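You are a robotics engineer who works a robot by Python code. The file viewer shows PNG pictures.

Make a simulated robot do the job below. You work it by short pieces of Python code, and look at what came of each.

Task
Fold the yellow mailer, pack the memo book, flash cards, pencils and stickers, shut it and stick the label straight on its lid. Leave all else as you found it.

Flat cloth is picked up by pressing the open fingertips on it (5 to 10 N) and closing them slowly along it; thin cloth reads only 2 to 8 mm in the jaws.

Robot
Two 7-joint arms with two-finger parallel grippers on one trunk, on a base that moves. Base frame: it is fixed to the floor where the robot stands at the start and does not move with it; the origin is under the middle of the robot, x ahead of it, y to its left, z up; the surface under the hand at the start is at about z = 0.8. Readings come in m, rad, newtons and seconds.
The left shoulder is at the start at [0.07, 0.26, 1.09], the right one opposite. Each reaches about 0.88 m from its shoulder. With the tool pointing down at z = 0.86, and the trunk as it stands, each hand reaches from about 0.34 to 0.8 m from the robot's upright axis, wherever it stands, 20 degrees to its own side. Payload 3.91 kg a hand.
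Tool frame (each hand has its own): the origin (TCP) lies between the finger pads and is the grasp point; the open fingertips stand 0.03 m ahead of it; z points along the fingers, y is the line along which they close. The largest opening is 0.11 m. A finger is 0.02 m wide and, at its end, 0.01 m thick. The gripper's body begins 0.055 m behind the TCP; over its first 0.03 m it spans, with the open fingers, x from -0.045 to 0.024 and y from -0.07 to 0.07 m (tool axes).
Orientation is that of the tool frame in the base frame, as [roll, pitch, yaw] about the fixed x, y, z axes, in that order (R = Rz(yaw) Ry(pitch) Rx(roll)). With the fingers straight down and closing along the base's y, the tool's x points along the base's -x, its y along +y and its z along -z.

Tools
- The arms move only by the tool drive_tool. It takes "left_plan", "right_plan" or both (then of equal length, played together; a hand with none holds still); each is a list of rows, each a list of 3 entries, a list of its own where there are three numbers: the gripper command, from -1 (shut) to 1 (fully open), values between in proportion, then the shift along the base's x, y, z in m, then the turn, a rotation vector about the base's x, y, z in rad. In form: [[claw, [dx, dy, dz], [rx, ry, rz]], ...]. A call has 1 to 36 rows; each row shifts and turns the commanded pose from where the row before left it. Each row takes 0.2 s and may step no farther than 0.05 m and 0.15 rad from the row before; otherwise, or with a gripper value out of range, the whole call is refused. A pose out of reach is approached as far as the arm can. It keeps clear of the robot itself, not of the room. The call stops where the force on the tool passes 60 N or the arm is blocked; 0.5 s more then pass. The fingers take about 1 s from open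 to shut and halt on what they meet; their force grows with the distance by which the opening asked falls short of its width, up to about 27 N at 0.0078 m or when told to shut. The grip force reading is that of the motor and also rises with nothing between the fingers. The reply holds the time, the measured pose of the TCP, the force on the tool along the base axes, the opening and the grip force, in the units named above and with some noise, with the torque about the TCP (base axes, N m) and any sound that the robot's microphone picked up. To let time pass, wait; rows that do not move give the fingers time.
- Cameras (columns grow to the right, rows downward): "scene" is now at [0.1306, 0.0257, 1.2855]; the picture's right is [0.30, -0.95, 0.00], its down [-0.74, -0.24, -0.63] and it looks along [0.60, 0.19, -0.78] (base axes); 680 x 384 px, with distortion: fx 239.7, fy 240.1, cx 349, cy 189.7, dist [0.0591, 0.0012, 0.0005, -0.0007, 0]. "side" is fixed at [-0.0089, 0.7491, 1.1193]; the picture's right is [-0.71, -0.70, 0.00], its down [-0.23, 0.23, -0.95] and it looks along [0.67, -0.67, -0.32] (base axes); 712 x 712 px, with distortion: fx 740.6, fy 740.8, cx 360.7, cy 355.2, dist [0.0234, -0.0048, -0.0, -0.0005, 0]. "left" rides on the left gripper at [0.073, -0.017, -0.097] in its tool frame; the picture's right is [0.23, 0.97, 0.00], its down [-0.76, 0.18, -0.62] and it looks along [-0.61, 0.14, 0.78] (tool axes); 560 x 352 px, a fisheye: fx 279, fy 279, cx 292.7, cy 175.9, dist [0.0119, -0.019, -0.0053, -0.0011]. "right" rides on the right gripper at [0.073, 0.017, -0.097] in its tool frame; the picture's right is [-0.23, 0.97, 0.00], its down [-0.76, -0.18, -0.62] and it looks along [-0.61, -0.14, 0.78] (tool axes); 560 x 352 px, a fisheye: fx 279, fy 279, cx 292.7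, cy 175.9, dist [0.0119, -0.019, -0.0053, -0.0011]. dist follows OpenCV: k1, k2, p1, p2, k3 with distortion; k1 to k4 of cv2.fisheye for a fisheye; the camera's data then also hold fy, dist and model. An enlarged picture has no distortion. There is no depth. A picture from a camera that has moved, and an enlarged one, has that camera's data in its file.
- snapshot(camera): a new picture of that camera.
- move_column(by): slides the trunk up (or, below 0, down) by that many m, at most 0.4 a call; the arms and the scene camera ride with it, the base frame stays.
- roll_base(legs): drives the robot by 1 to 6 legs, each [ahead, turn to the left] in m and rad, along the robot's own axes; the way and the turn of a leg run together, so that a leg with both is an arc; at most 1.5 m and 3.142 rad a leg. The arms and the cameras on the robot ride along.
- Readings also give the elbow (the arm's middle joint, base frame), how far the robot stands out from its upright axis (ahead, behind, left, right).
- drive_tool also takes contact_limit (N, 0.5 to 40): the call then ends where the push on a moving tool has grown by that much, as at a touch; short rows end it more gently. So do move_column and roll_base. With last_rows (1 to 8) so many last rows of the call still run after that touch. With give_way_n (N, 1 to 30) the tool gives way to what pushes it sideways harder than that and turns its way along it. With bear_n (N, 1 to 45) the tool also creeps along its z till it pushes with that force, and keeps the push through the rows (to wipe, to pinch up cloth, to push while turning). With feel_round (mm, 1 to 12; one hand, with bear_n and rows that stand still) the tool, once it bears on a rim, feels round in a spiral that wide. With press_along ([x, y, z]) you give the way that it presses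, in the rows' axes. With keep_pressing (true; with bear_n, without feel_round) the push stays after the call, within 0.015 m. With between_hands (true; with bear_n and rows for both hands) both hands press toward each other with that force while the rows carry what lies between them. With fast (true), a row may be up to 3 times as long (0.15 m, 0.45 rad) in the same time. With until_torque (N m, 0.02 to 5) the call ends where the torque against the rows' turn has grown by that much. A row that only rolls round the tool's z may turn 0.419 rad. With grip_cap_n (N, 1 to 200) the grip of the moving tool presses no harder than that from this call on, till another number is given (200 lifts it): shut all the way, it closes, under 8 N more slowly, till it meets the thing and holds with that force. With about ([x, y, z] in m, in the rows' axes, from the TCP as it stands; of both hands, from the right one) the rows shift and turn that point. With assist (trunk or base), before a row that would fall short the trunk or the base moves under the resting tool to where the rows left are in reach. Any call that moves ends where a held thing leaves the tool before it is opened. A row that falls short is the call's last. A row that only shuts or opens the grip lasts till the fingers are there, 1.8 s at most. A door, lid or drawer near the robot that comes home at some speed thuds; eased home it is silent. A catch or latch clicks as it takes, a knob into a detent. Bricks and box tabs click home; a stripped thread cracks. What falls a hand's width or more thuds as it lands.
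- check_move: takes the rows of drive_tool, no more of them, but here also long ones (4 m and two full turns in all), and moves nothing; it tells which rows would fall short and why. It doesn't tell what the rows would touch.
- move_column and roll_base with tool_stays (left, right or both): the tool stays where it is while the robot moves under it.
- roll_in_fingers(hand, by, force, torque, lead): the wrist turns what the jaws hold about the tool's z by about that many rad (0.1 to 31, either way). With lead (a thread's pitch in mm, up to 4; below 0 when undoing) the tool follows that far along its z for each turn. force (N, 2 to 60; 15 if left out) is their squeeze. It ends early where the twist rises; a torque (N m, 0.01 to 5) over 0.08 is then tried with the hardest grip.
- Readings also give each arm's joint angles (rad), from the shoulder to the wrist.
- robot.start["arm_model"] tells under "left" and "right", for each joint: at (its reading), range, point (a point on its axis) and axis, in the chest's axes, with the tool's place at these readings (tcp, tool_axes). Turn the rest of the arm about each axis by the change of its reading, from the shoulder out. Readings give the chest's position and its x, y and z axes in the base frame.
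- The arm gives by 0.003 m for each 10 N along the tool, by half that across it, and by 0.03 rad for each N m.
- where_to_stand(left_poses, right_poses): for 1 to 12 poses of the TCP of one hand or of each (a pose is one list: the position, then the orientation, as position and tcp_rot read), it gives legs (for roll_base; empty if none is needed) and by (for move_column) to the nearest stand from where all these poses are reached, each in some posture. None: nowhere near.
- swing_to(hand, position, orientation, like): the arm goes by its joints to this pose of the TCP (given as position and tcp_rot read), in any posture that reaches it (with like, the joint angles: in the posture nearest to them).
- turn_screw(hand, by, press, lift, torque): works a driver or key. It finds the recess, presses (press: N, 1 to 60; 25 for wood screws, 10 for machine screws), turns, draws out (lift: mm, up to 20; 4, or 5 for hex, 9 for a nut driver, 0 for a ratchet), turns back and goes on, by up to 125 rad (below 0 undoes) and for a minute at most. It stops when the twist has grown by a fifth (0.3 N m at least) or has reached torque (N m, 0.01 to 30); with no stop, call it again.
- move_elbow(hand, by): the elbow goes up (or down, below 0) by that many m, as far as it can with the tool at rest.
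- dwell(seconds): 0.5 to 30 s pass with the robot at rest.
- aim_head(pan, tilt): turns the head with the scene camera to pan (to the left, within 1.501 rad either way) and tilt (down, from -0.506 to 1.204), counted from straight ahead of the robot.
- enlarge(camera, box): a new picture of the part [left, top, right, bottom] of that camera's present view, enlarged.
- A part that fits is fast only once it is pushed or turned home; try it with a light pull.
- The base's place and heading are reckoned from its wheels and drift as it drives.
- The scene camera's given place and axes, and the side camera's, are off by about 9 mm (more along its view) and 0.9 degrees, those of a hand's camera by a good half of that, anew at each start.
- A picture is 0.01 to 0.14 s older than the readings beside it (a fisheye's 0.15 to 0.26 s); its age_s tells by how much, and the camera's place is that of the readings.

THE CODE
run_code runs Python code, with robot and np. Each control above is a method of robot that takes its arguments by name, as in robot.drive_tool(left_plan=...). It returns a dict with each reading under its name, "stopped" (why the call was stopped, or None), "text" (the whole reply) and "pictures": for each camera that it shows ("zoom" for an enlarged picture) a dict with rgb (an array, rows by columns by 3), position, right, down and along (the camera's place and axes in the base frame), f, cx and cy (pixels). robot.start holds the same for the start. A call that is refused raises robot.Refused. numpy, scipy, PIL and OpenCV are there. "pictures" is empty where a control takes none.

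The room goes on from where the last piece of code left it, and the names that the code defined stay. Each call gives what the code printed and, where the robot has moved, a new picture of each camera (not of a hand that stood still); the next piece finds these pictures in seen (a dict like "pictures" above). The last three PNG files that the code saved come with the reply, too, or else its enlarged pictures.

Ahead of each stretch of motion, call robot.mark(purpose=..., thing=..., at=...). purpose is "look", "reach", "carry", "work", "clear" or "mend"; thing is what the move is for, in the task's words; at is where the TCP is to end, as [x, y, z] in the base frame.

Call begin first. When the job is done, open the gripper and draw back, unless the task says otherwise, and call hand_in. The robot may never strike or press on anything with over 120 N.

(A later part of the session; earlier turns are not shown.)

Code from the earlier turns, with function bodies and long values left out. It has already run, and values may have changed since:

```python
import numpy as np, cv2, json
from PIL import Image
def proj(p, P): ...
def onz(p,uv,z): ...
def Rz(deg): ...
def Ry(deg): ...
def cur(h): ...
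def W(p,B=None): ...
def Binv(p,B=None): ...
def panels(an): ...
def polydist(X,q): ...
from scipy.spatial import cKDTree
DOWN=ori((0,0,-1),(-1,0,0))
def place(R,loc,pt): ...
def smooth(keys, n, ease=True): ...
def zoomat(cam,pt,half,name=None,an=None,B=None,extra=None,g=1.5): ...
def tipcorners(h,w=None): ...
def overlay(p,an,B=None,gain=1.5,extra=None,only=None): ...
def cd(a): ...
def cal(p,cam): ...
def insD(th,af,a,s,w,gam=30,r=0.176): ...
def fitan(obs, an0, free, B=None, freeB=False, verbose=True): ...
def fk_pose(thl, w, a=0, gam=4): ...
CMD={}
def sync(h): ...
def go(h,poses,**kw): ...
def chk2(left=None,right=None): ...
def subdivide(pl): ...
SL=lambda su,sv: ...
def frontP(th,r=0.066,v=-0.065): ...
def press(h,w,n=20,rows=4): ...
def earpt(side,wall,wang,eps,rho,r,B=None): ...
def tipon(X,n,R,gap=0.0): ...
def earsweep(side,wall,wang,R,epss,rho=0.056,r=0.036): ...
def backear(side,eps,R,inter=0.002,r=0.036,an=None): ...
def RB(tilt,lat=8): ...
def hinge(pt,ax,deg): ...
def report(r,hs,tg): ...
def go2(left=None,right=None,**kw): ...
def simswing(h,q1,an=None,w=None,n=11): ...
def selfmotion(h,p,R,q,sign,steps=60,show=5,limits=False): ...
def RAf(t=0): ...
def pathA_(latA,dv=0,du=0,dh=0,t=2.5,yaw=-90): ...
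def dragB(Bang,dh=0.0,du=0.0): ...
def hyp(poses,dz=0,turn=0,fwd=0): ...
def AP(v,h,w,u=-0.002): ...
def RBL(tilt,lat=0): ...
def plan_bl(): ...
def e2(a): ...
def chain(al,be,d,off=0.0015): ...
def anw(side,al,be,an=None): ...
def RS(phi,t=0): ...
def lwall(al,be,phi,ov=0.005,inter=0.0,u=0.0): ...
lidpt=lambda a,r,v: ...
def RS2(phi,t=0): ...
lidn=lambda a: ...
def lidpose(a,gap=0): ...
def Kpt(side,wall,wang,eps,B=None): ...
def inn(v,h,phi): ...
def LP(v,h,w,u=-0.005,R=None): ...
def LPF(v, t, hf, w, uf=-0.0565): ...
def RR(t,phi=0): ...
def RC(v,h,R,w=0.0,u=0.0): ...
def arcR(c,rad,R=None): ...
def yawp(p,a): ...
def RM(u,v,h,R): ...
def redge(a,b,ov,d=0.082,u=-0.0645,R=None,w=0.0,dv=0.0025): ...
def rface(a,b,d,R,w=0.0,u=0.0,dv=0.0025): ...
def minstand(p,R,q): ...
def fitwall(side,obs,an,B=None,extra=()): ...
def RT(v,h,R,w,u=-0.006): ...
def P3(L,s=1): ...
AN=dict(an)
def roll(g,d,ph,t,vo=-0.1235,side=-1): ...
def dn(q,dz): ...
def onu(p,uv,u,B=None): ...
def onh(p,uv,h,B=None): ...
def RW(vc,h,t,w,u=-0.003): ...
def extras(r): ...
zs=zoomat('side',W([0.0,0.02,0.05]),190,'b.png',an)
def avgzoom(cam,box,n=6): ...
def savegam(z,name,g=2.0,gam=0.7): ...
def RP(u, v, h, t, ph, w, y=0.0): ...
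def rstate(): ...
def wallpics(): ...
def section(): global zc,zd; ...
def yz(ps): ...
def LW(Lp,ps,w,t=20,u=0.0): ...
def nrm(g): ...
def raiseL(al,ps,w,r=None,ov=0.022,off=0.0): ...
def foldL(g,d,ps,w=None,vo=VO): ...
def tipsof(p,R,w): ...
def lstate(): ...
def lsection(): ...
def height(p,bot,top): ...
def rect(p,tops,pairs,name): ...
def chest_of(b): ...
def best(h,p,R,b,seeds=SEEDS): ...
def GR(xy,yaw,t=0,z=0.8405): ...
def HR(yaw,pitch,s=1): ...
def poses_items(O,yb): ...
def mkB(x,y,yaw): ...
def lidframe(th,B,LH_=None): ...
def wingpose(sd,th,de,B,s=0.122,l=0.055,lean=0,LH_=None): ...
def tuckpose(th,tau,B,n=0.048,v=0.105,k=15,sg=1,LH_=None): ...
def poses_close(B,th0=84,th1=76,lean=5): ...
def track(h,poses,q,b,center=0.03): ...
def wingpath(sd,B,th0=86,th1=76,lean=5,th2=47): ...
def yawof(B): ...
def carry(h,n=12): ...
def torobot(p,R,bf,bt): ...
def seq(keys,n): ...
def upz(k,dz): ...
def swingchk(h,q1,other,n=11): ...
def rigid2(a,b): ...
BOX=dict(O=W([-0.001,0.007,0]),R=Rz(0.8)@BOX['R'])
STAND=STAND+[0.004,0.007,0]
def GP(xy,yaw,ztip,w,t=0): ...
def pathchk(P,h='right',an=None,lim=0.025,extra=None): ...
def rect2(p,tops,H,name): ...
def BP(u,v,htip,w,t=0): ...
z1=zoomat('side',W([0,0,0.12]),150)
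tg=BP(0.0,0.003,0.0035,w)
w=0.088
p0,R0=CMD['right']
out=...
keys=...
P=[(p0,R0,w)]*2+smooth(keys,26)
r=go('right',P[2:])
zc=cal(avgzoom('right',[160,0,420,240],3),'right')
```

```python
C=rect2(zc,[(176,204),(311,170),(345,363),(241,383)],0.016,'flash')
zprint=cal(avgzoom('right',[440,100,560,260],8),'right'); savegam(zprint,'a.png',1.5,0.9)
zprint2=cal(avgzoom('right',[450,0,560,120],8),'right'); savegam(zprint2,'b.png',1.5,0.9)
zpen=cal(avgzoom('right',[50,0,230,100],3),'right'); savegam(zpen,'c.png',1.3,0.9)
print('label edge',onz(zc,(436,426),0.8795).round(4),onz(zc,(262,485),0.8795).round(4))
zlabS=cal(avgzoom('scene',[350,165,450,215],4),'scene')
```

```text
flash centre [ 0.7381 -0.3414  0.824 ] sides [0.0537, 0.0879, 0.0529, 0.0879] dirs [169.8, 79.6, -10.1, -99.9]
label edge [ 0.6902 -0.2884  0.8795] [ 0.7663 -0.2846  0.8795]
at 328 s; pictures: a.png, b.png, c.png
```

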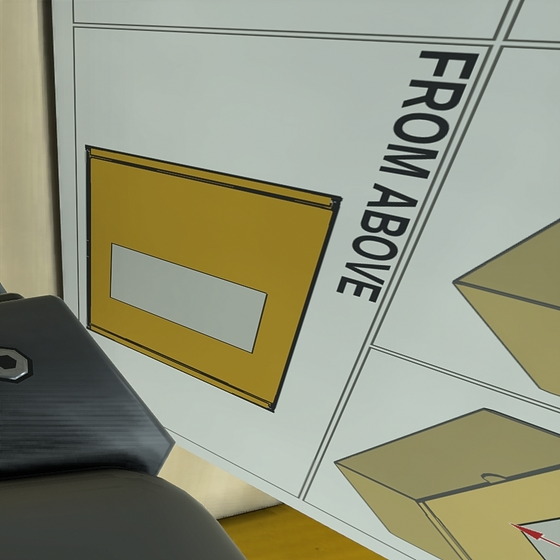

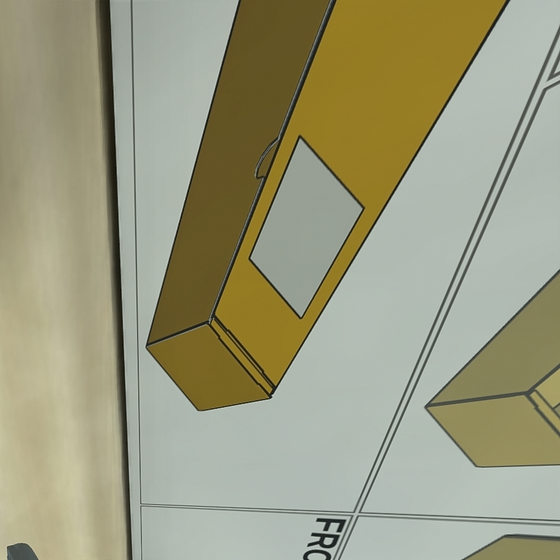

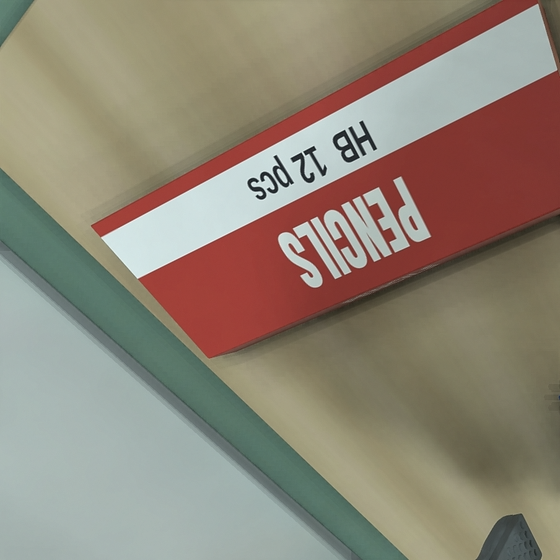

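```python
def hom(src,dst,pts):
    Hm=cv2.getPerspectiveTransform(np.float32(src),np.float32(dst)); return cv2.perspectiveTransform(np.float32([pts]),Hm)[0]
# (u,v) in mm ; image-left = front, image-top = print's left = +v
L=hom([(87,146),(341,197),(274,411),(87,329)],[(-81.5,124),(81.5,124),(81.5,-124),(-81.5,-124)],[(112,243),(266,293),(253,352),(110,298),(88,245)]); print(L.round(1),L[:4].mean(0).round(1))
# rectify the whole print onto its plane
n_=np.cross([0,1,0],np.array([0.587,0,0.814])-[0.438,0,1.071]); n_/=np.linalg.norm(n_); o_=np.array([0.591,-0.106,0.814]); up_=np.array([0.438-0.587,0,1.071-0.814]); up_/=np.linalg.norm(up_)
def rectify(p,y0,y1,s0,s1,res=2500):
    ys=np.arange(y0,y1,1/res); ss=np.arange(s1,s0,-1/res); Y,S=np.meshgrid(ys,ss); X=o_+S[...,None]*up_; X[...,1]=Y
    uv=proj(p,X.reshape(-1,3)).reshape(Y.shape+(2,)).astype(np.float32); return cv2.remap(p['rgb'].astype(np.float32),uv[...,0],uv[...,1],cv2.INTER_LINEAR)
A=rectify(zprint,-0.55,-0.1,0,0.2); Bq=rectify(zprint2,-0.55,-0.1,0,0.2); Image.fromarray(np.clip(np.maximum(A,Bq)*1.5,0,255).astype(np.uint8)).save('a.png')
print('pencils',[onz(zpen,t,0.822).round(4).tolist() for t in [(91,226),(209,358),(525,0),(559,218)]])
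```

```text
[[-58.5  17.9]
 [ 56.9  16.6]
 [ 58.  -57.5]
 [-58.6 -59.2]
 [-80.5   5. ]] [ -0.5 -20.6]
pencils [[0.8829, -0.5066, 0.822], [0.8874, -0.4617, 0.822], [0.7093, -0.4864, 0.822], [0.7253, -0.4417, 0.822]]
at 328 s; pictures: a.png
```

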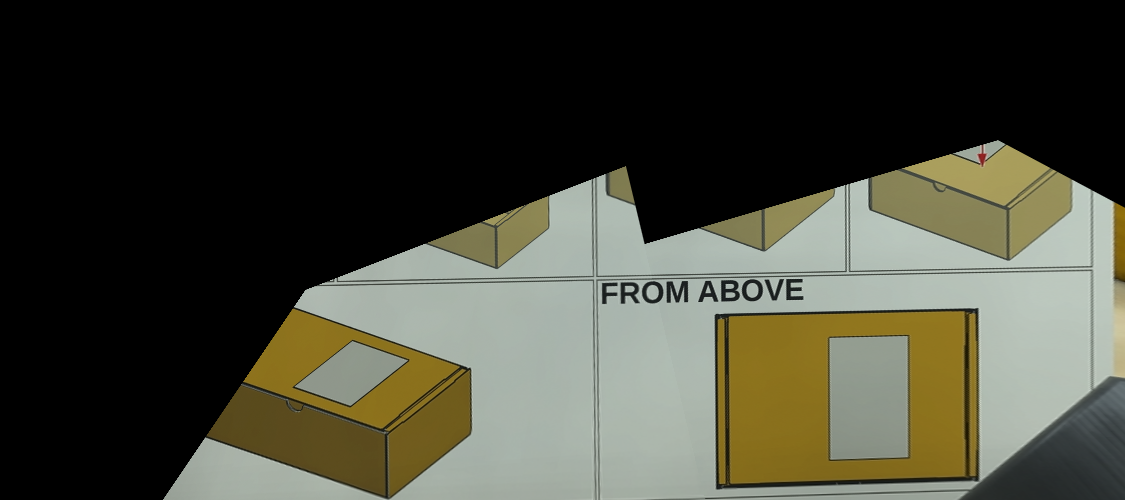

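```python
FL=(0.738,-0.3425,79.8)
tg=GP(FL[:2],FL[2],0.8125,0.075)
P=smooth([(*CMD['right'],0.085),GP((FL[0],FL[1]-0.002),FL[2],0.845,0.08),tg],6); pathchk(P)
print(chk2(right=P))
r=go('right',P); print('tips z',tipcorners('right')[:,2].min().round(4))
if abs(r['right_ft_force'][2])<8:
    r=go('right',[(tg[0],tg[1],0.035)]*3,grip_cap_n=20); print(extras(r))
```

```text
arm-stand,hand-stand,joint margin,err [0.21  0.096 0.39  0.   ] q [ 1.26  1.49 -2.15  1.19 -0.72  0.27  0.95] elb [ 0.56 -0.38  1.27] {}
every row is in reach
stopped: None
right [ 0.7356 -0.3445  0.8426] err mm [-2.4 -2.   0.1] rot err [-0.1  0.2  0.2] open 0.0745 gf 0.1
   left F [0.7, 0.4, -1.0] T [0.0, -0.01, 0.02] q [ 1.55  0.82 -1.88  2.   -1.15 -0.09  1.13] elb [-0.23  0.49  1.29] 
   right F [-0.3, 0.9, -0.2] T [-0.01, 0.0, 0.0] q [ 1.41  1.49 -2.33  1.2  -0.69  0.28  0.96] elb [ 0.56 -0.38  1.27] 
tips z 0.8125
stopped: None
right [ 0.7357 -0.3443  0.8424] err mm [-2.3 -1.8 -0.1] rot err [-0.1  0.2  0.2] open 0.0547 gf 16.3
   left F [0.02, -0.12, 0.32] T [-0.01, -0.02, -0.02] q [ 1.55  0.82 -1.88  2.   -1.15 -0.09  1.13] elb [-0.23  0.49  1.29] 
   right F [0.1, 0.12, 0.2] T [0.02, -0.02, -0.02] q [ 1.41  1.49 -2.33  1.2  -0.69  0.28  0.96] elb [ 0.56 -0.38  1.27] 
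[('stopped', None), ('clock', 331.3), ('ok', True)]
at 331 s; pictures: scene, right, side
```

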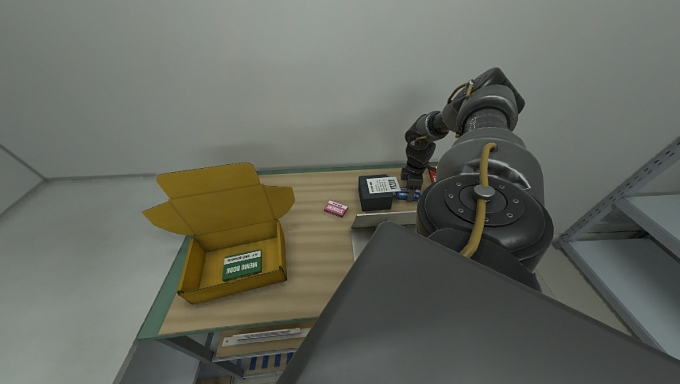

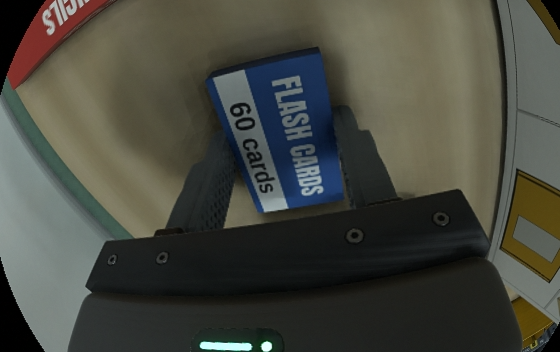

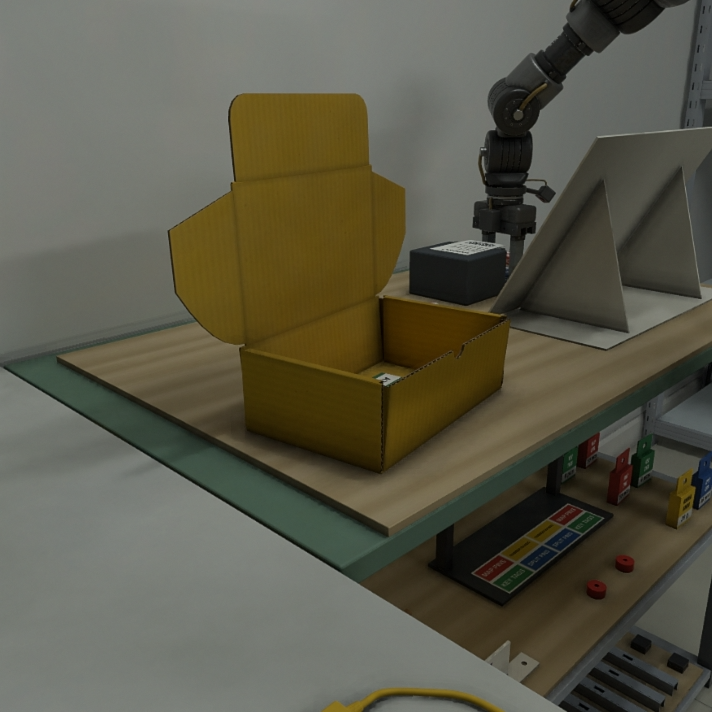

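```python
w=0.035
into=lambda w:[GP((0.585,-0.038),96,0.93,w),GP((0.485,0.035),100,0.935,w),BP(-0.012,-0.07,0.122,w),BP(-0.005,-0.008,0.10,w),BP(-0.001,0.002,0.06,w)]
keys=[(*CMD['right'],w),GP((0.737,-0.355),79.8,0.85,w),GP((0.735,-0.357),80,0.895,w),GP((0.732,-0.32),81,0.922,w),GP((0.725,-0.21),84,0.928,w),GP((0.69,-0.10),90,0.93,w)]+into(w)+[BP(0.0,0.003,0.0172,w)]
P=smooth(keys,33); pathchk(P,lim=0.014); print(chk2(right=P))
robot.mark(purpose='carry',thing='flash cards',at=[float(a) for a in keys[-1][0]])
r=go('right',P+[P[-1]]); print(extras(r)); print('tips h',Binv(tipcorners('right'))[:,2].min().round(4))
```

```text
arm-stand,hand-stand,joint margin,err [0.132 0.032 0.093 0.   ] q [ 1.4   0.35 -1.94  1.3  -1.12 -0.05  1.72] elb [0.53 0.03 1.23] {}
every row is in reach
stopped: None
right [0.4764 0.2356 0.8591] err mm [-0.8 -2.1  0.7] rot err [0.1 0.2 0. ] open 0.0547 gf 15.9
   left F [-0.6, -0.4, 0.3] T [0.01, 0.0, -0.03] q [ 1.55  0.82 -1.88  2.   -1.15 -0.09  1.13] elb [-0.23  0.49  1.28] 
   right F [-0.5, -0.3, 5.5] T [-0.11, 0.07, 0.02] q [ 1.43  0.35 -2.    1.32 -1.08 -0.01  1.75] elb [0.53 0.04 1.23] 
[('stopped', None), ('clock', 338.3), ('ok', True)]
tips h 0.0178
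at 338 s; pictures: scene, right, side
```

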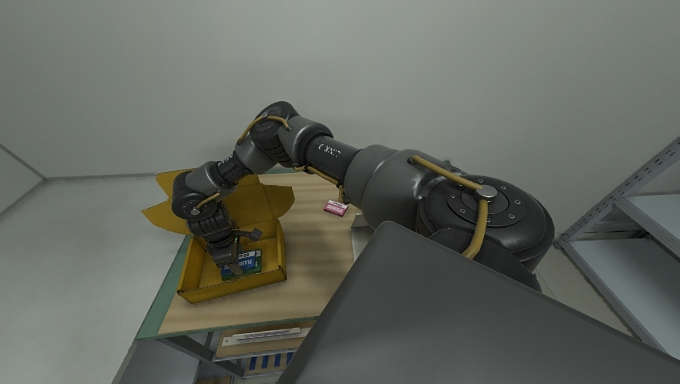

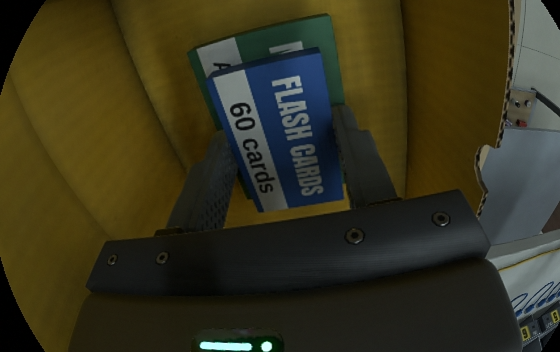

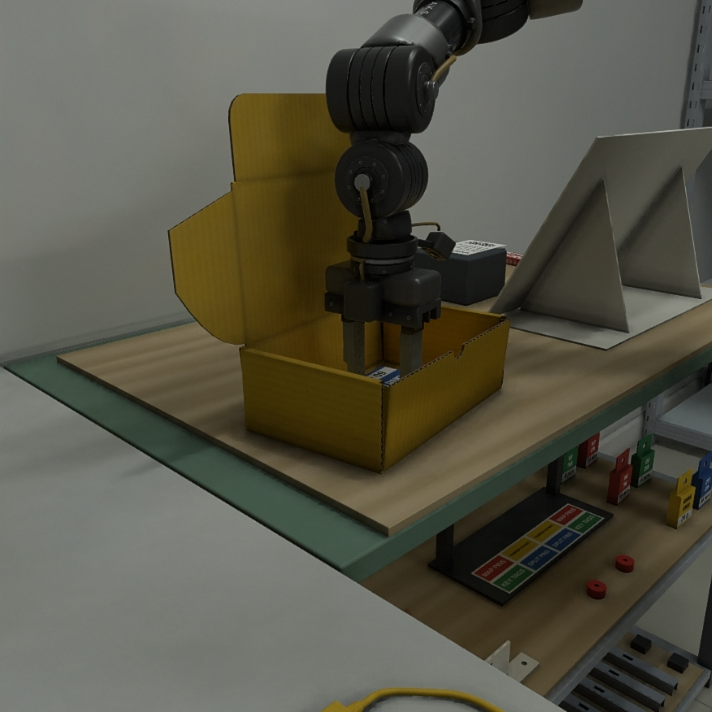

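```python
PEN=(0.792,-0.4735,-6.6); w=0.072; p0,R0=CMD['right']
outof=lambda w,h0:[BP(-0.001,0.002,max(0.06,h0+0.02),w),BP(-0.006,-0.015,0.104,w),BP(-0.012,-0.075,0.12,w),GP((0.485,0.035),99,0.932,w),GP((0.585,-0.038),94,0.93,w)]
def GPt(xy,yaw,ztip,w,t): R=Rz(yaw)@Ry(-t)@DOWN; return (place(R,[0.01*np.sign(t),0,0.03],[xy[0],xy[1],ztip]),R,w)
for nm,tail in [('A t0',[GP((0.70,-0.11),80,0.93,w),GP((0.76,-0.26),45,0.925,w),GP((0.785,-0.42),5,0.90,w),GP(PEN[:2],PEN[2],0.875,w),GP(PEN[:2],PEN[2],0.812,w)]),
  ('A t12',[GP((0.70,-0.11),80,0.93,w),GP((0.76,-0.26),45,0.925,w,5),GP((0.78,-0.42),5,0.90,w,12),GP((0.775,-0.472),PEN[2],0.875,w,12),GP((0.785,-0.473),PEN[2],0.812,w,12)]),
  ('A t25',[GP((0.70,-0.11),80,0.93,w,5),GP((0.76,-0.26),45,0.925,w,15),GP((0.78,-0.42),5,0.90,w,25),GP((0.765,-0.471),PEN[2],0.875,w,25),GP((0.785,-0.473),PEN[2],0.812,w,25)]),
  ('B t12',[GP((0.70,-0.11),105,0.93,w),GPt((0.76,-0.26),130,0.925,w,-5),GPt((0.78,-0.42),165,0.90,w,-12),GPt((0.775,-0.472),173.4,0.875,w,-12),GPt((0.785,-0.473),173.4,0.812,w,-12)])]:
    P=smooth([(p0,R0,w)]+outof(w,0.018)+tail,40); print(nm); pathchk(P,lim=0.01)
```

```text
A t0
arm-stand,hand-stand,joint margin,err [0.131 0.028 0.195 0.   ] q [ 0.61  1.24 -1.9   0.29 -0.52  0.94  2.3 ] elb [ 0.56 -0.34  1.17] {}
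A t12
arm-stand,hand-stand,joint margin,err [0.131 0.028 0.208 0.   ] q [ 1.02  1.5  -2.32  0.91 -0.19  0.43  2.55] elb [ 0.55 -0.4   1.26] {}
A t25
arm-stand,hand-stand,joint margin,err [0.131 0.029 0.038 0.   ] q [ 1.24  1.61 -2.52  1.16 -0.05  0.06  2.52] elb [ 0.53 -0.43  1.27] {}
B t12
arm-stand,hand-stand,joint margin,err [0.132 0.03  0.191 0.   ] q [ 0.98  1.51 -2.27  0.91 -0.2   0.43 -0.6 ] elb [ 0.55 -0.4   1.26] {}
at 338 s; pictures: none, as the robot has not moved
```

```python
tail=[GP((0.70,-0.11),80,0.93,w),GP((0.755,-0.26),45,0.928,w,5),GP((0.775,-0.41),5,0.905,w,12),GP((0.778,-0.471),PEN[2],0.875,w,12)]
P=smooth([(p0,R0,w)]+outof(w,0.018)+tail,30); pathchk(P,lim=0.012); print(chk2(right=P))
robot.mark(purpose='clear',thing='flash cards',at=[float(a) for a in BP(-0.006,-0.015,0.104,w)[0]])
r=go('right',[(p0+[0,0,0.001],R0,w)]*2)
robot.mark(purpose='reach',thing='pencils',at=[0.785,-0.473,0.842])
r=go('right',P); print(extras(r))
zc=cal(avgzoom('right',[150,0,430,260],3),'right'); savegam(zc,'a.png',1.2,0.9)
zlabS=cal(avgzoom('scene',[350,165,430,215],4),'scene'); savegam(zlabS,'b.png',1.3,0.9)
```

```text
arm-stand,hand-stand,joint margin,err [0.131 0.03  0.21  0.   ] q [ 1.37  1.7  -2.13  1.05 -0.7   0.27  2.16] elb [ 0.52 -0.44  1.29] {}
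every row is in reach
stopped: None
right [0.4777 0.2351 0.8569] err mm [ 0.5 -2.6 -2.5] rot err [0.1 0.3 0. ] open 0.0724 gf 0.0
   left F [-0.4, 0.3, 0.2] T [0.0, 0.01, -0.04] q [ 1.55  0.82 -1.88  2.   -1.15 -0.09  1.13] elb [-0.23  0.49  1.28] 
   right F [0.8, 0.6, 0.6] T [-0.02, -0.01, 0.01] q [ 1.43  0.35 -2.    1.33 -1.08 -0.01  1.76] elb [0.53 0.04 1.23] 
stopped: None
right [ 0.7812 -0.4727  0.9071] err mm [-0.3 -1.3  0.7] rot err [0.2 0.3 0.1] open 0.0724 gf 0.1
   left F [0.0, 0.0, 0.1] T [0.03, 0.0, 0.0] q [ 1.56  0.82 -1.88  2.   -1.16 -0.09  1.13] elb [-0.23  0.49  1.28] 
   right F [0.7, -0.7, -0.3] T [-0.04, -0.05, 0.01] q [ 1.61  1.73 -2.26  1.02 -0.8   0.23  2.06] elb [ 0.52 -0.45  1.28] 
[('stopped', None), ('clock', 346.6), ('ok', True)]
at 347 s; pictures: scene, right, side, a.png, b.png
```

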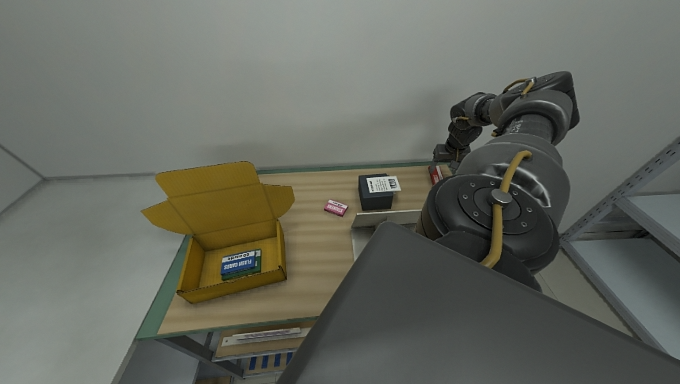

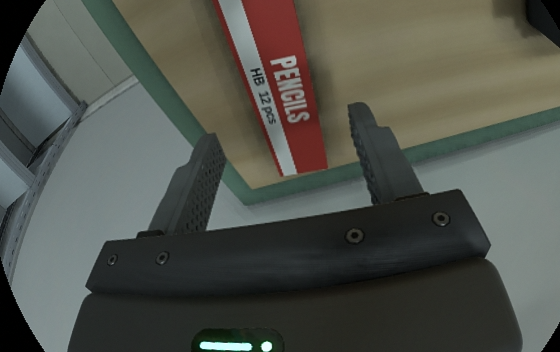

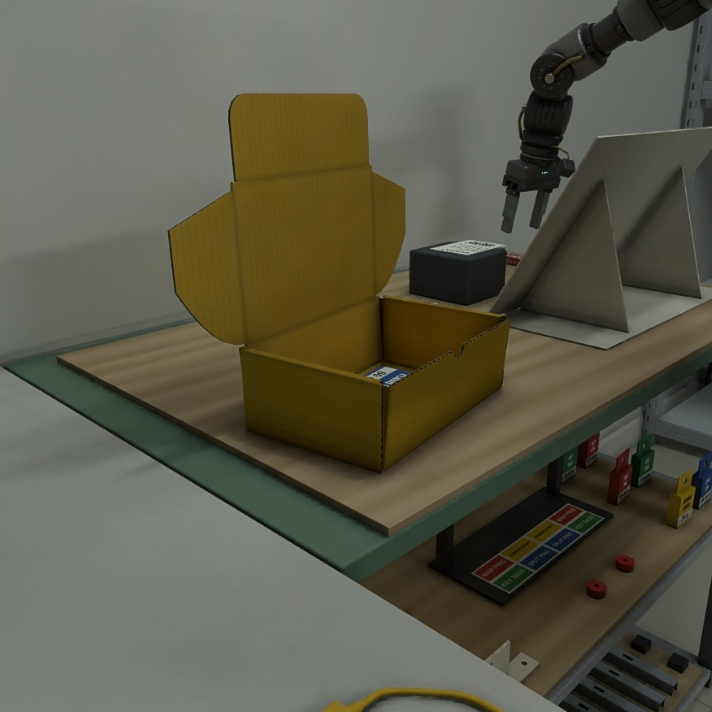

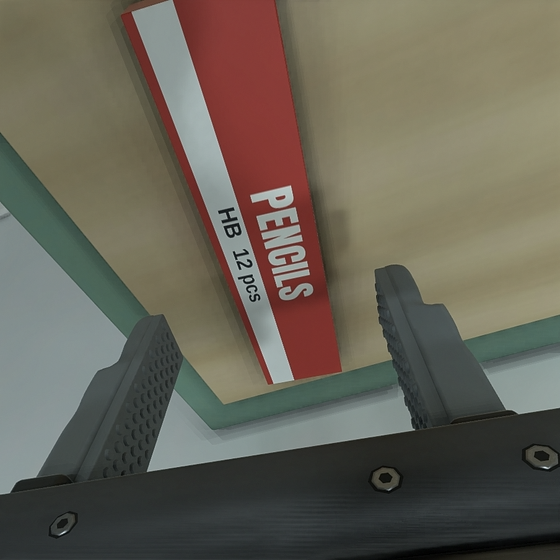

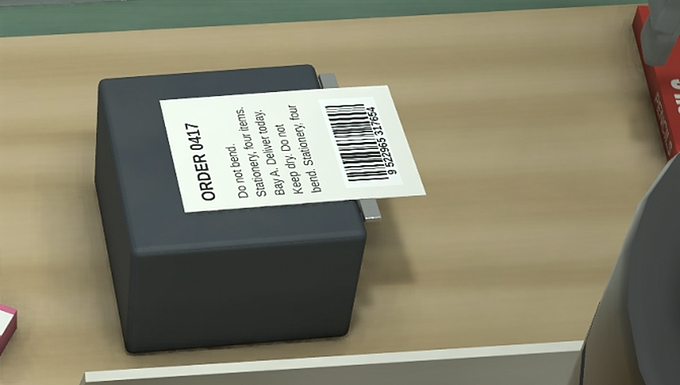

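```python
c=[onz(zc,t,0.8225) for t in [(121,15),(268,385),(342,372),(274,0)]]; print(np.round(c,4))
d=c[1]-c[0]; Lp_=np.linalg.norm(d); d/=Lp_; d2=c[2]-c[3]; yaw=np.degrees(np.arctan2(d[1]+d2[1]/np.linalg.norm(d2),d[0]+d2[0]/np.linalg.norm(d2)))
n_=np.array([-d[1],d[0],0]); wd=((c[2]+c[3])/2-(c[0]+c[1])/2)@n_; cen=(c[0]+c[1])/2+n_*wd/2; print(Lp_,wd,yaw,cen)
tg=GP(cen[:2]-0.008*d[:2]+[0.001,0.001],yaw,0.8118,0.068,12); PENg=(cen,yaw,tg)
P=smooth([(*CMD['right'],0.072),tg],6); pathchk(P); print(chk2(right=P))
r=go('right',P); print('tips z',tipcorners('right')[:,2].min().round(4))
if abs(r['right_ft_force'][2])<8:
    r=go('right',[(tg[0],tg[1],0.025)]*3,grip_cap_n=22); print(extras(r))
pg,Rg=cur('right'); print('pencil centre in tool',((np.r_[cen[:2],0.815]-pg)@Rg).round(4))
```

```text
[[ 0.7068 -0.4893  0.8225]
 [ 0.8856 -0.5084  0.8225]
 [ 0.8907 -0.4628  0.8225]
 [ 0.7183 -0.4449  0.8225]]
0.17984671824859758 0.04562612228997823 -6.010810204409774 [ 0.7986 -0.4762  0.8225]
arm-stand,hand-stand,joint margin,err [0.198 0.121 0.068 0.   ] q [ 1.06  1.49 -2.4   0.87 -0.15  0.46  2.57] elb [ 0.55 -0.39  1.25] {}
every row is in reach
stopped: None
right [ 0.7952 -0.4772  0.8428] err mm [ 0.  -2.5 -0.4] rot err [-0.2 -0.2 -0.2] open 0.0694 gf 0.1
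   left F [-0.6, -0.5, 0.1] T [0.01, 0.02, 0.01] q [ 1.55  0.82 -1.88  2.   -1.15 -0.09  1.13] elb [-0.23  0.49  1.28] 
   right F [0.0, 0.6, 0.4] T [-0.02, -0.01, 0.04] q [ 1.15  1.47 -2.58  0.87 -0.06  0.46  2.66] elb [ 0.56 -0.39  1.25] 
tips z 0.8112
stopped: None
right [ 0.7954 -0.4771  0.8426] err mm [ 0.2 -2.4 -0.6] rot err [ 0.1 -0.1 -0.2] open 0.0446 gf 20.3
   left F [0.12, -0.04, -0.13] T [-0.01, -0.02, 0.02] q [ 1.55  0.82 -1.88  2.   -1.15 -0.09  1.13] elb [-0.23  0.49  1.28] 
   right F [-0.08, -0.01, 0.19] T [0.02, 0.03, -0.02] q [ 1.13  1.46 -2.57  0.86 -0.04  0.47  2.67] elb [ 0.56 -0.39  1.25] 
[('stopped', None), ('clock', 350.4), ('ok', True)]
pencil centre in tool [0.0028 0.0012 0.0276]
at 350 s; pictures: scene, right, side
```

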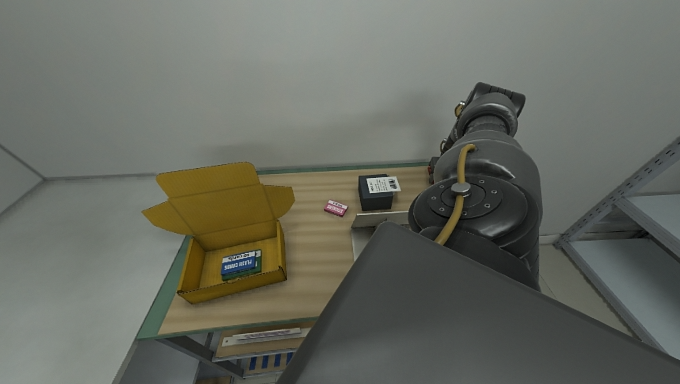

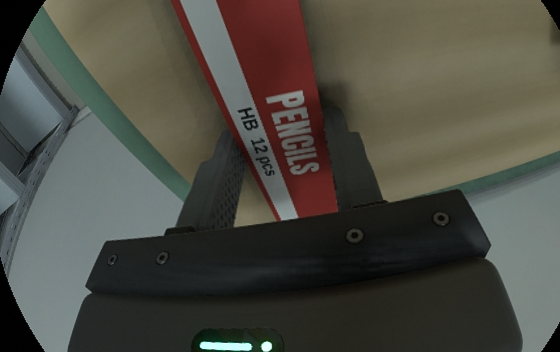

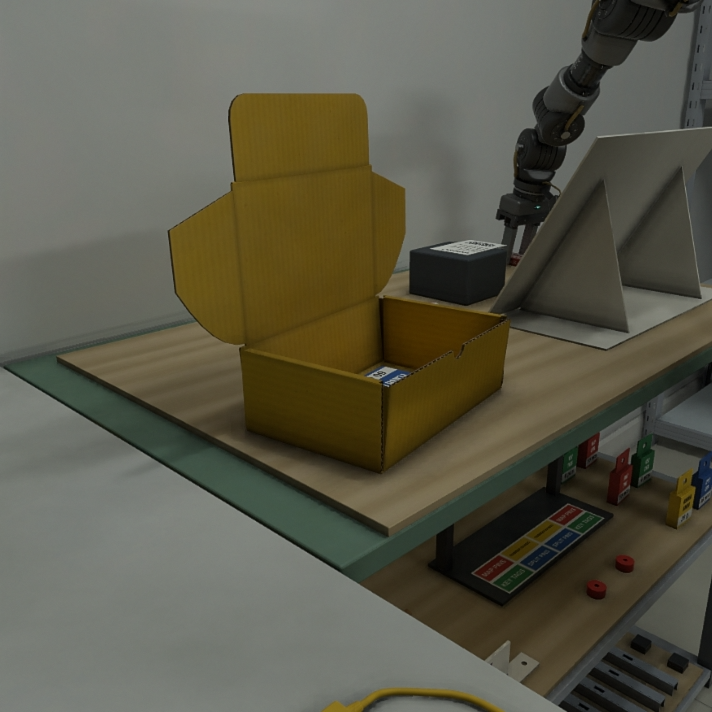

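```python
pg,Rg=cur('right'); Rp=Rz(PENg[1]); cen=np.r_[PENg[0][:2]+[0,-0.001],0.815]
PT=np.array([[a,b,c] for a in np.linspace(-0.091,0.091,9) for b in(-0.023,0.023) for c in(-0.007,0.007)])@Rp.T+cen; PT=(PT-pg)@Rg
def heldchk(P,PT):
    Q,_=panels(AN); m={}; tr=cKDTree(STAND)
    for i,(p,R,w) in enumerate(P):
        X=PT@R.T+p; m['stand']=min(m.get('stand',(999,0)),(round(tr.query(X)[0].min()*1000),i))
        dd=np.linalg.norm(np.maximum(np.abs(X-[0.727,-0.215,0.844])-[0.062,0.075,0.036],0),axis=1).min(); m['disp']=min(m.get('disp',(999,0)),(round(dd*1000),i))
        for k in('dR','lid','oR','iR','iL','F','B'): m[k]=min(m.get(k,(999,0)),(round(polydist(X,W(Q[k])).min()*1000),i))
    print(m)
w=0.025
def PB(u,v,htip,yawrel=90): # pencil centre over (u,v)
    X=W([u,v,htip]); R=Rz(yawof(BOX)+yawrel)@Ry(-12)@DOWN; p=X-R@np.array([0.0028,0,0.0276]); p[2]=GP(X[:2],0,X[2],w,12)[0][2]; return (p,R,w)
keys=[(*CMD['right'],w),GP((0.783,-0.472),0,0.86,w,12),GP((0.77,-0.41),25,0.915,w,12),GP((0.745,-0.27),75,0.93,w,12),GP((0.69,-0.13),120,0.93,w,12),GP((0.585,-0.04),140,0.93,w,12),GP((0.49,0.04),135,0.932,w,12),PB(-0.02,-0.09,0.12,103),PB(-0.008,-0.01,0.108,90)]
P=smooth(keys,27); pathchk(P,lim=0.025); heldchk(P,PT); print(chk2(right=P))
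```

```text
arm-stand,hand-stand,joint margin,err [0.139 0.042 0.09  0.   ] q [ 1.42  0.6  -1.64  1.7  -1.23 -0.19  1.8 ] elb [ 0.57 -0.05  1.25] {}
{'stand': (55, 18), 'disp': (42, 7), 'dR': (63, 16), 'lid': (69, 25), 'oR': (22, 25), 'iR': (26, 25), 'iL': (40, 26), 'F': (36, 20), 'B': (73, 25)}
every row is in reach
at 350 s; pictures: scene, side
```

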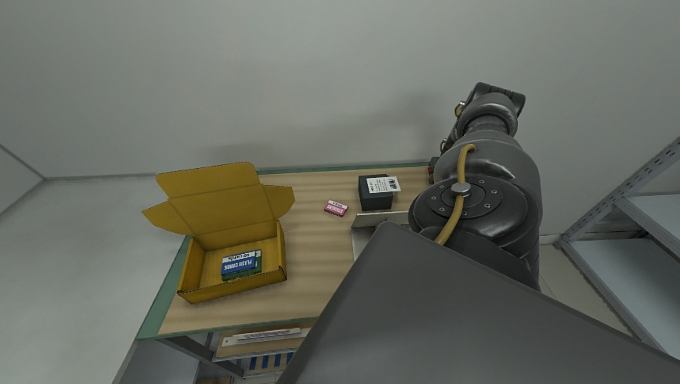

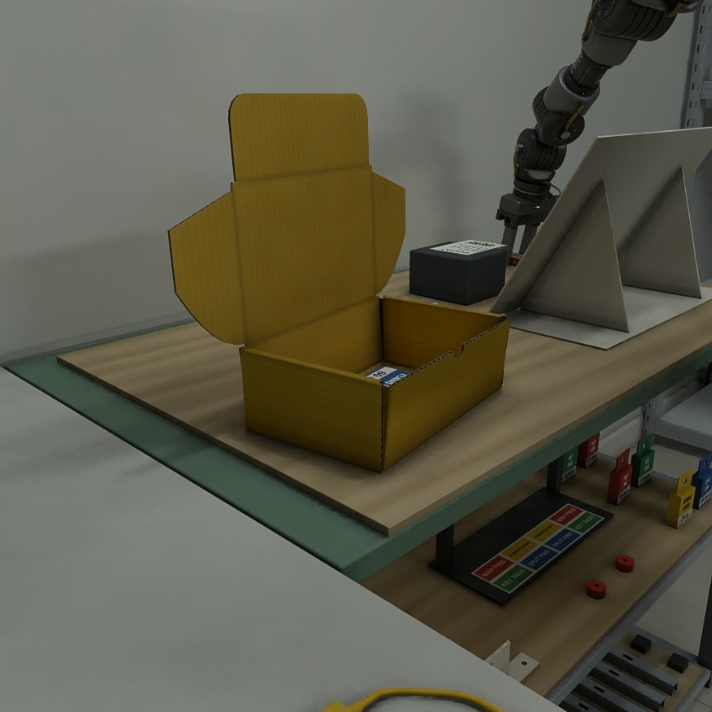

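```python
keys[4]=GP((0.69,-0.13),112,0.93,w,12); keys[5]=GP((0.585,-0.038),128,0.93,w,12); keys[6]=GP((0.49,0.042),124,0.932,w,12)
P=smooth(keys,27); pathchk(P,lim=0.025); heldchk(P,PT)
robot.mark(purpose='carry',thing='pencils',at=[float(a) for a in PB(0,0.003,0.03)[0]])
r=go('right',P); print(extras(r))
zc=cal(avgzoom('right',[60,0,500,260],3),'right'); p_,R_=cur('right'); Image.fromarray(overlay(zc,AN,BOX,1.5,extra=PT[[0,1,2,3,-4,-3,-2,-1]]@R_.T+p_)).save('a.png')
z1=zoomat('side',W([0,0,0.1]),150); savegam(z1,'b.png',1.8,0.8)
zs=zoomat('scene',W([0,0,0.05]),70); savegam(zs,'c.png',1.5,0.8)
```

```text
arm-stand,hand-stand,joint margin,err [0.13  0.044 0.089 0.   ] q [ 1.42  0.6  -1.63  1.7  -1.23 -0.2   1.8 ] elb [ 0.57 -0.05  1.25] {'body:dR': (22, 18)}
{'stand': (42, 19), 'disp': (43, 8), 'dR': (50, 17), 'lid': (69, 24), 'oR': (22, 25), 'iR': (26, 25), 'iL': (40, 26), 'F': (36, 20), 'B': (73, 25)}
Traceback (most recent call last):
  File "code225", line 4, in <module>
    r=go('right',P); print(extras(r))
  File "code29", line 20, in go
    def go(h,poses,**kw): return go2(**{h:poses},**kw)
                                 ~~~^^^^^^^^^^^^^^^^^^
  File "code58", line 12, in go2
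    p0,R0=CMD.get(h) or cur(h); args[h+'_plan']=rows_from(p0,R0,[(p,R,G(w)) for p,R,w in v]); assert len(v)<=36,len(v)
                                                                                                     ^^^^^^^^^^
AssertionError: 39
at 350 s; pictures: none, as the robot has not moved
```

```python
def fit36(keys,h='right',ns=(30,32,33,34,35,36)):
    for ease in (True,False):
        for n in ns:
            P=smooth(keys,n,ease); m=len(subdivide({h:P})[h])
            if m<=36 and m<=n+2: print('rows',n,m,ease); return P
    raise Exception('too long')
P=fit36(keys)
r=go('right',P); print(extras(r))
zc=cal(avgzoom('right',[60,0,500,260],3),'right'); p_,R_=cur('right'); Image.fromarray(overlay(zc,AN,BOX,1.5,extra=PT[[0,1,2,3,-4,-3,-2,-1]]@R_.T+p_)).save('a.png')
z1=zoomat('side',W([0,0,0.1]),150); savegam(z1,'b.png',1.8,0.8)
zs=zoomat('scene',W([0,0,0.05]),70); savegam(zs,'c.png',1.5,0.8)
```

```text
rows 32 32 True
stopped: None
right [0.473  0.2217 0.9507] err mm [0.6 1.2 0.1] rot err [-0.1  0.2  0.2] open 0.0446 gf 20.7
   left F [0.5, 0.8, -0.2] T [-0.02, 0.0, 0.02] q [ 1.54  0.81 -1.88  2.   -1.15 -0.09  1.13] elb [-0.23  0.49  1.29] 
   right F [0.1, 0.3, -0.4] T [-0.03, -0.02, 0.02] q [ 1.4   0.6  -1.61  1.69 -1.24 -0.2   1.79] elb [ 0.57 -0.05  1.24] 
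[('stopped', None), ('clock', 357.2), ('ok', True)]
at 357 s; pictures: scene, right, side, a.png, b.png, c.png
```

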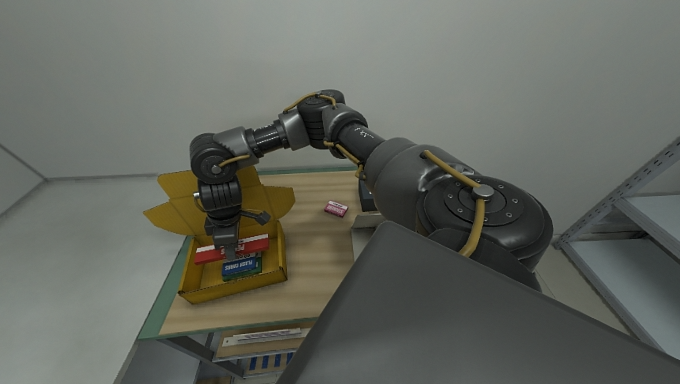

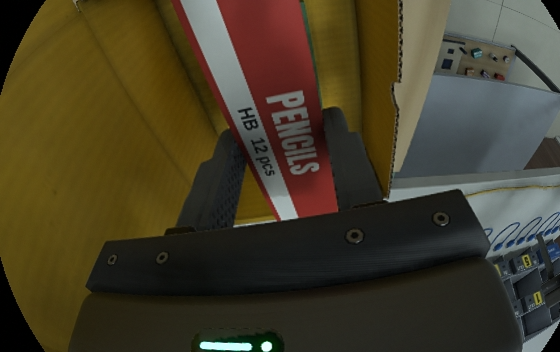

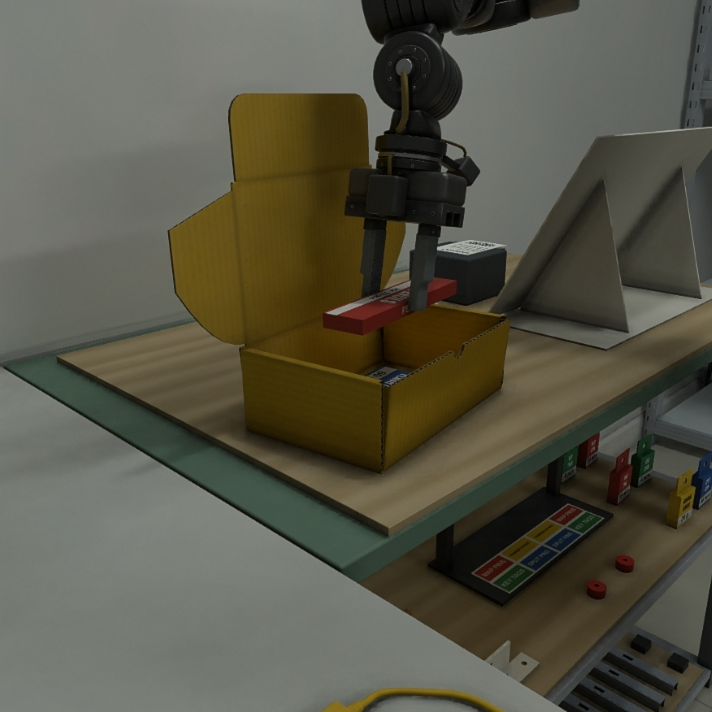

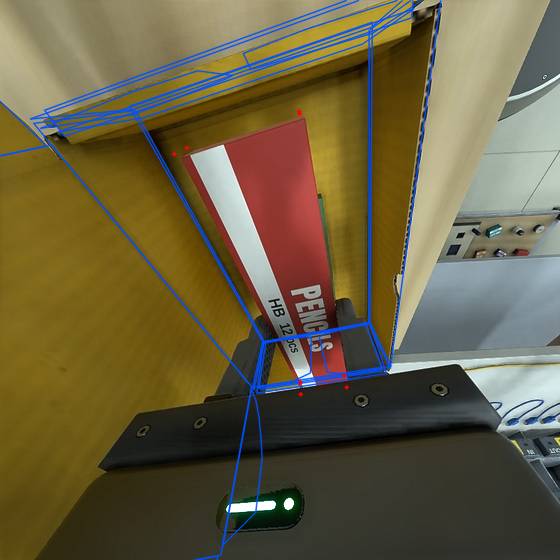

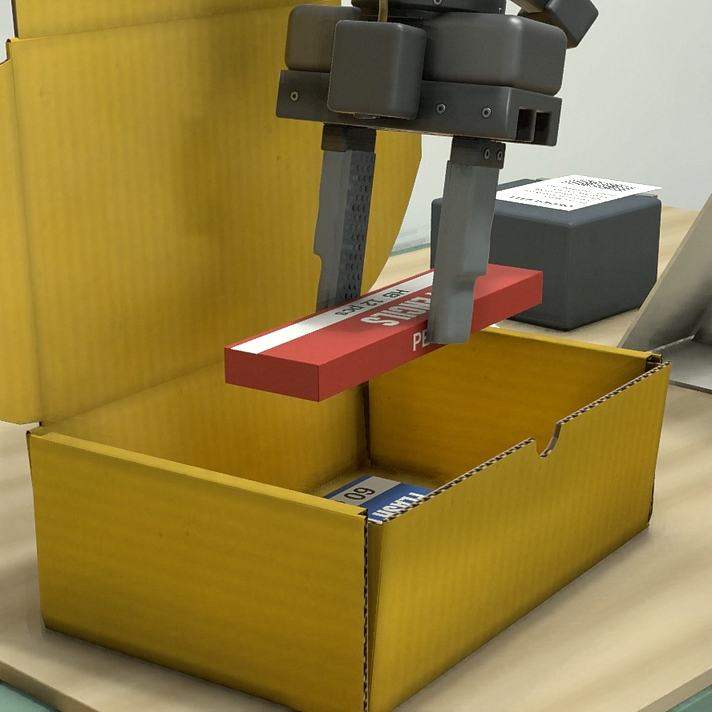

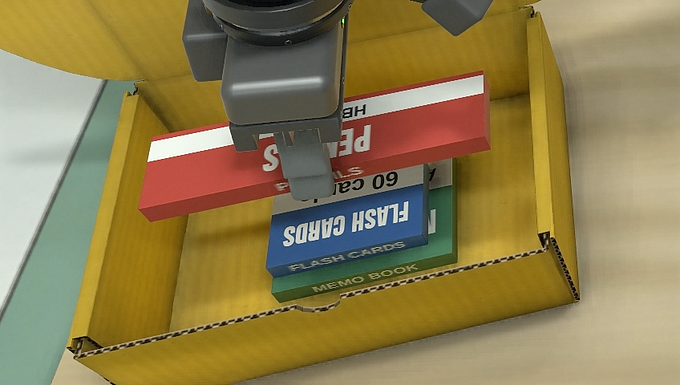

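```python
print([onh(zc,t,0.081).round(4).tolist() for t in [(65,143),(410,38)]],[onh(zc,t,0.001).round(4).tolist() for t in [(172,136),(364,68)]])
print('scene: inner top edges',[onh(zs,t,0.082).round(4).tolist() for t in [(88,335),(140,95),(540,232),(528,17)]],'flash',[onh(zs,t,0.029).round(4).tolist() for t in [(266,268),(428,232)]],'pencil ends',[onh(zs,t,0.118).round(4).tolist() for t in [(138,209),(488,138)]])
```

```text
[[0.0782, -0.1112, 0.081], [-0.0764, -0.1087, 0.081]] [[0.0619, -0.1029, 0.001], [-0.0753, -0.1056, 0.001]]
scene: inner top edges [[-0.071, 0.1088, 0.082], [0.08, 0.1063, 0.082], [-0.0728, -0.1217, 0.082], [0.0802, -0.1243, 0.082]] flash [[-0.0244, 0.0436, 0.029], [-0.0253, -0.0484, 0.029]] pencil ends [[-0.0255, 0.0772, 0.118], [-0.0288, -0.1031, 0.118]]
at 357 s; pictures: none, as the robot has not moved
```

```python
tg=PB(0.0,0.002,0.0325)
P=smooth([(*CMD['right'],w),PB(-0.002,0.0,0.07),tg],6); pathchk(P,lim=0.012); heldchk(P,PT); print(chk2(right=P))
r=go('right',P+[tg]); print('tips h',Binv(tipcorners('right'))[:,2].min().round(4))
zs=zoomat('scene',W([0,0,0.05]),60); savegam(zs,'c.png',1.5,0.8)
```

```text
arm-stand,hand-stand,joint margin,err [0.166 0.197 0.248 0.   ] q [ 1.29  0.54 -1.69  1.51 -1.07 -0.24  1.65] elb [ 0.56 -0.03  1.2 ] {}
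{'stand': (245, 0), 'disp': (322, 0), 'dR': (67, 2), 'lid': (63, 2), 'oR': (24, 0), 'iR': (21, 1), 'iL': (21, 5), 'F': (58, 0), 'B': (58, 4)}
every row is in reach
stopped: None
right [0.4763 0.2325 0.8761] err mm [-1.7 -1.2  1. ] rot err [0.  0.2 0.3] open 0.0446 gf 20.4
   left F [-1.0, 0.5, -0.2] T [0.0, 0.03, -0.02] q [ 1.54  0.82 -1.88  2.   -1.15 -0.09  1.13] elb [-0.23  0.49  1.29] 
   right F [-0.1, 0.0, -1.6] T [-0.01, 0.01, -0.01] q [ 1.28  0.55 -1.67  1.52 -1.09 -0.25  1.64] elb [ 0.56 -0.04  1.2 ] 
tips h 0.0334
at 359 s; pictures: scene, right, side, c.png
```

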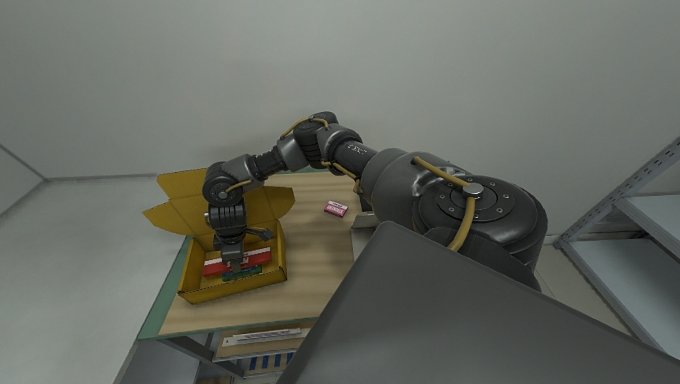

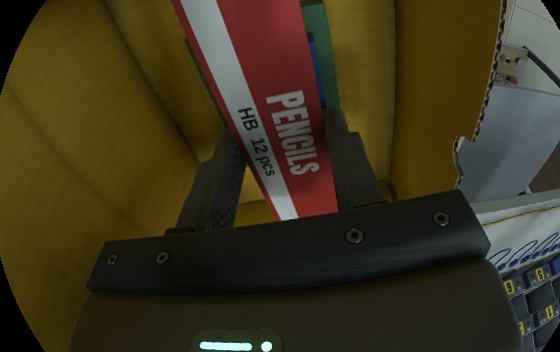

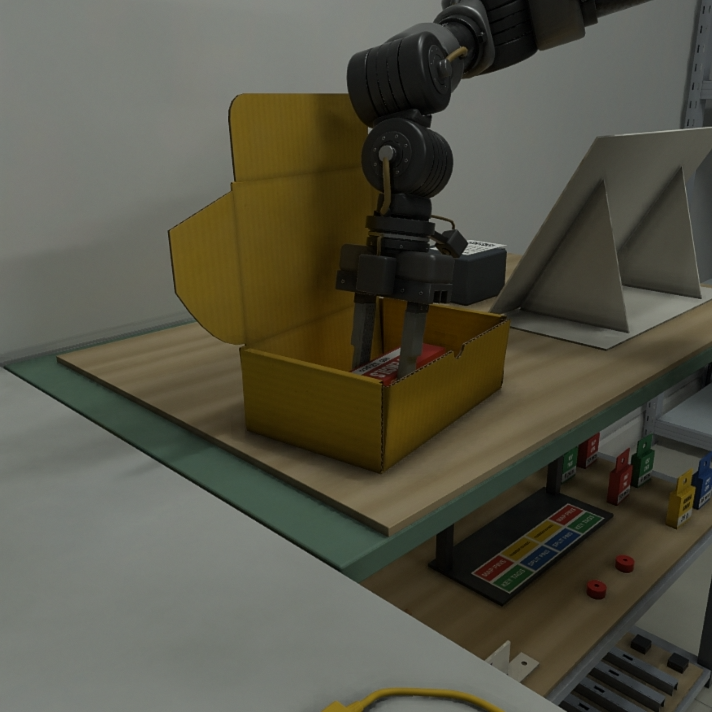

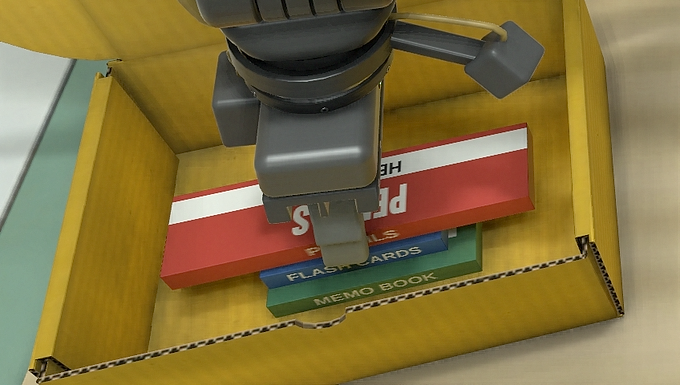

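```python
p0,R0=CMD['right']; p0=p0-[0,0,0.002]; w=0.074; STK=(0.6757,-0.0548,61)
keys=[(p0,R0,w),PB(-0.002,0.0,0.07),PB(-0.008,-0.015,0.104),BP(-0.012,-0.078,0.12,w,6),GP((0.485,0.035),98,0.932,w),GP((0.58,-0.038),88,0.925,w),GP((0.665,-0.054),66,0.885,w),GP(STK[:2],STK[2],0.86,w)]
keys=[(p,R,w) for p,R,_ in keys]
P=smooth(keys,20); pathchk(P,lim=0.02); print(chk2(right=P))
robot.mark(purpose='clear',thing='pencils',at=[float(a) for a in keys[2][0]])
r=go('right',[(p0,R0,0.025),(p0,R0,w),(p0,R0,w)])
robot.mark(purpose='reach',thing='stickers',at=[0.676,-0.055,0.842])
r=go('right',P); print(extras(r))
zc=cal(avgzoom('right',[190,0,380,190],3),'right'); savegam(zc,'a.png',1.2,0.9)
zs=zoomat('scene',W([0,0,0.05]),60); savegam(zs,'c.png',1.5,0.8)
```

```text
arm-stand,hand-stand,joint margin,err [0.127 0.025 0.121 0.   ] q [ 1.38  1.16 -1.84  1.54 -1.12 -0.06  1.82] elb [ 0.6  -0.25  1.26] {'body:lid': (17, 0)}
every row is in reach
stopped: None
right [0.4767 0.2306 0.8737] err mm [-1.3 -3.1  0.6] rot err [ 0.   0.1 -0.3] open 0.0741 gf 0.1
   left F [0.02, -0.35, 0.39] T [-0.01, 0.03, 0.02] q [ 1.54  0.82 -1.88  2.   -1.15 -0.09  1.13] elb [-0.23  0.49  1.29] 
   right F [0.19, 0.09, -0.11] T [-0.01, 0.01, -0.01] q [ 1.28  0.55 -1.67  1.51 -1.09 -0.25  1.64] elb [ 0.56 -0.04  1.2 ] 
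stopped: None
right [ 0.6752 -0.0565  0.8903] err mm [-0.5 -1.7  0.3] rot err [0.1 0.  0.4] open 0.0741 gf 0.0
   left F [-0.2, -0.3, 0.1] T [-0.01, 0.02, -0.01] q [ 1.54  0.81 -1.88  1.99 -1.14 -0.1   1.12] elb [-0.23  0.49  1.29] 
   right F [0.1, 0.6, -0.3] T [-0.03, 0.03, -0.01] q [ 1.45  1.15 -1.97  1.55 -1.07 -0.04  1.84] elb [ 0.6  -0.25  1.27] 
[('stopped', None), ('clock', 364.2), ('ok', True)]
at 364 s; pictures: scene, right, side, a.png, c.png
```

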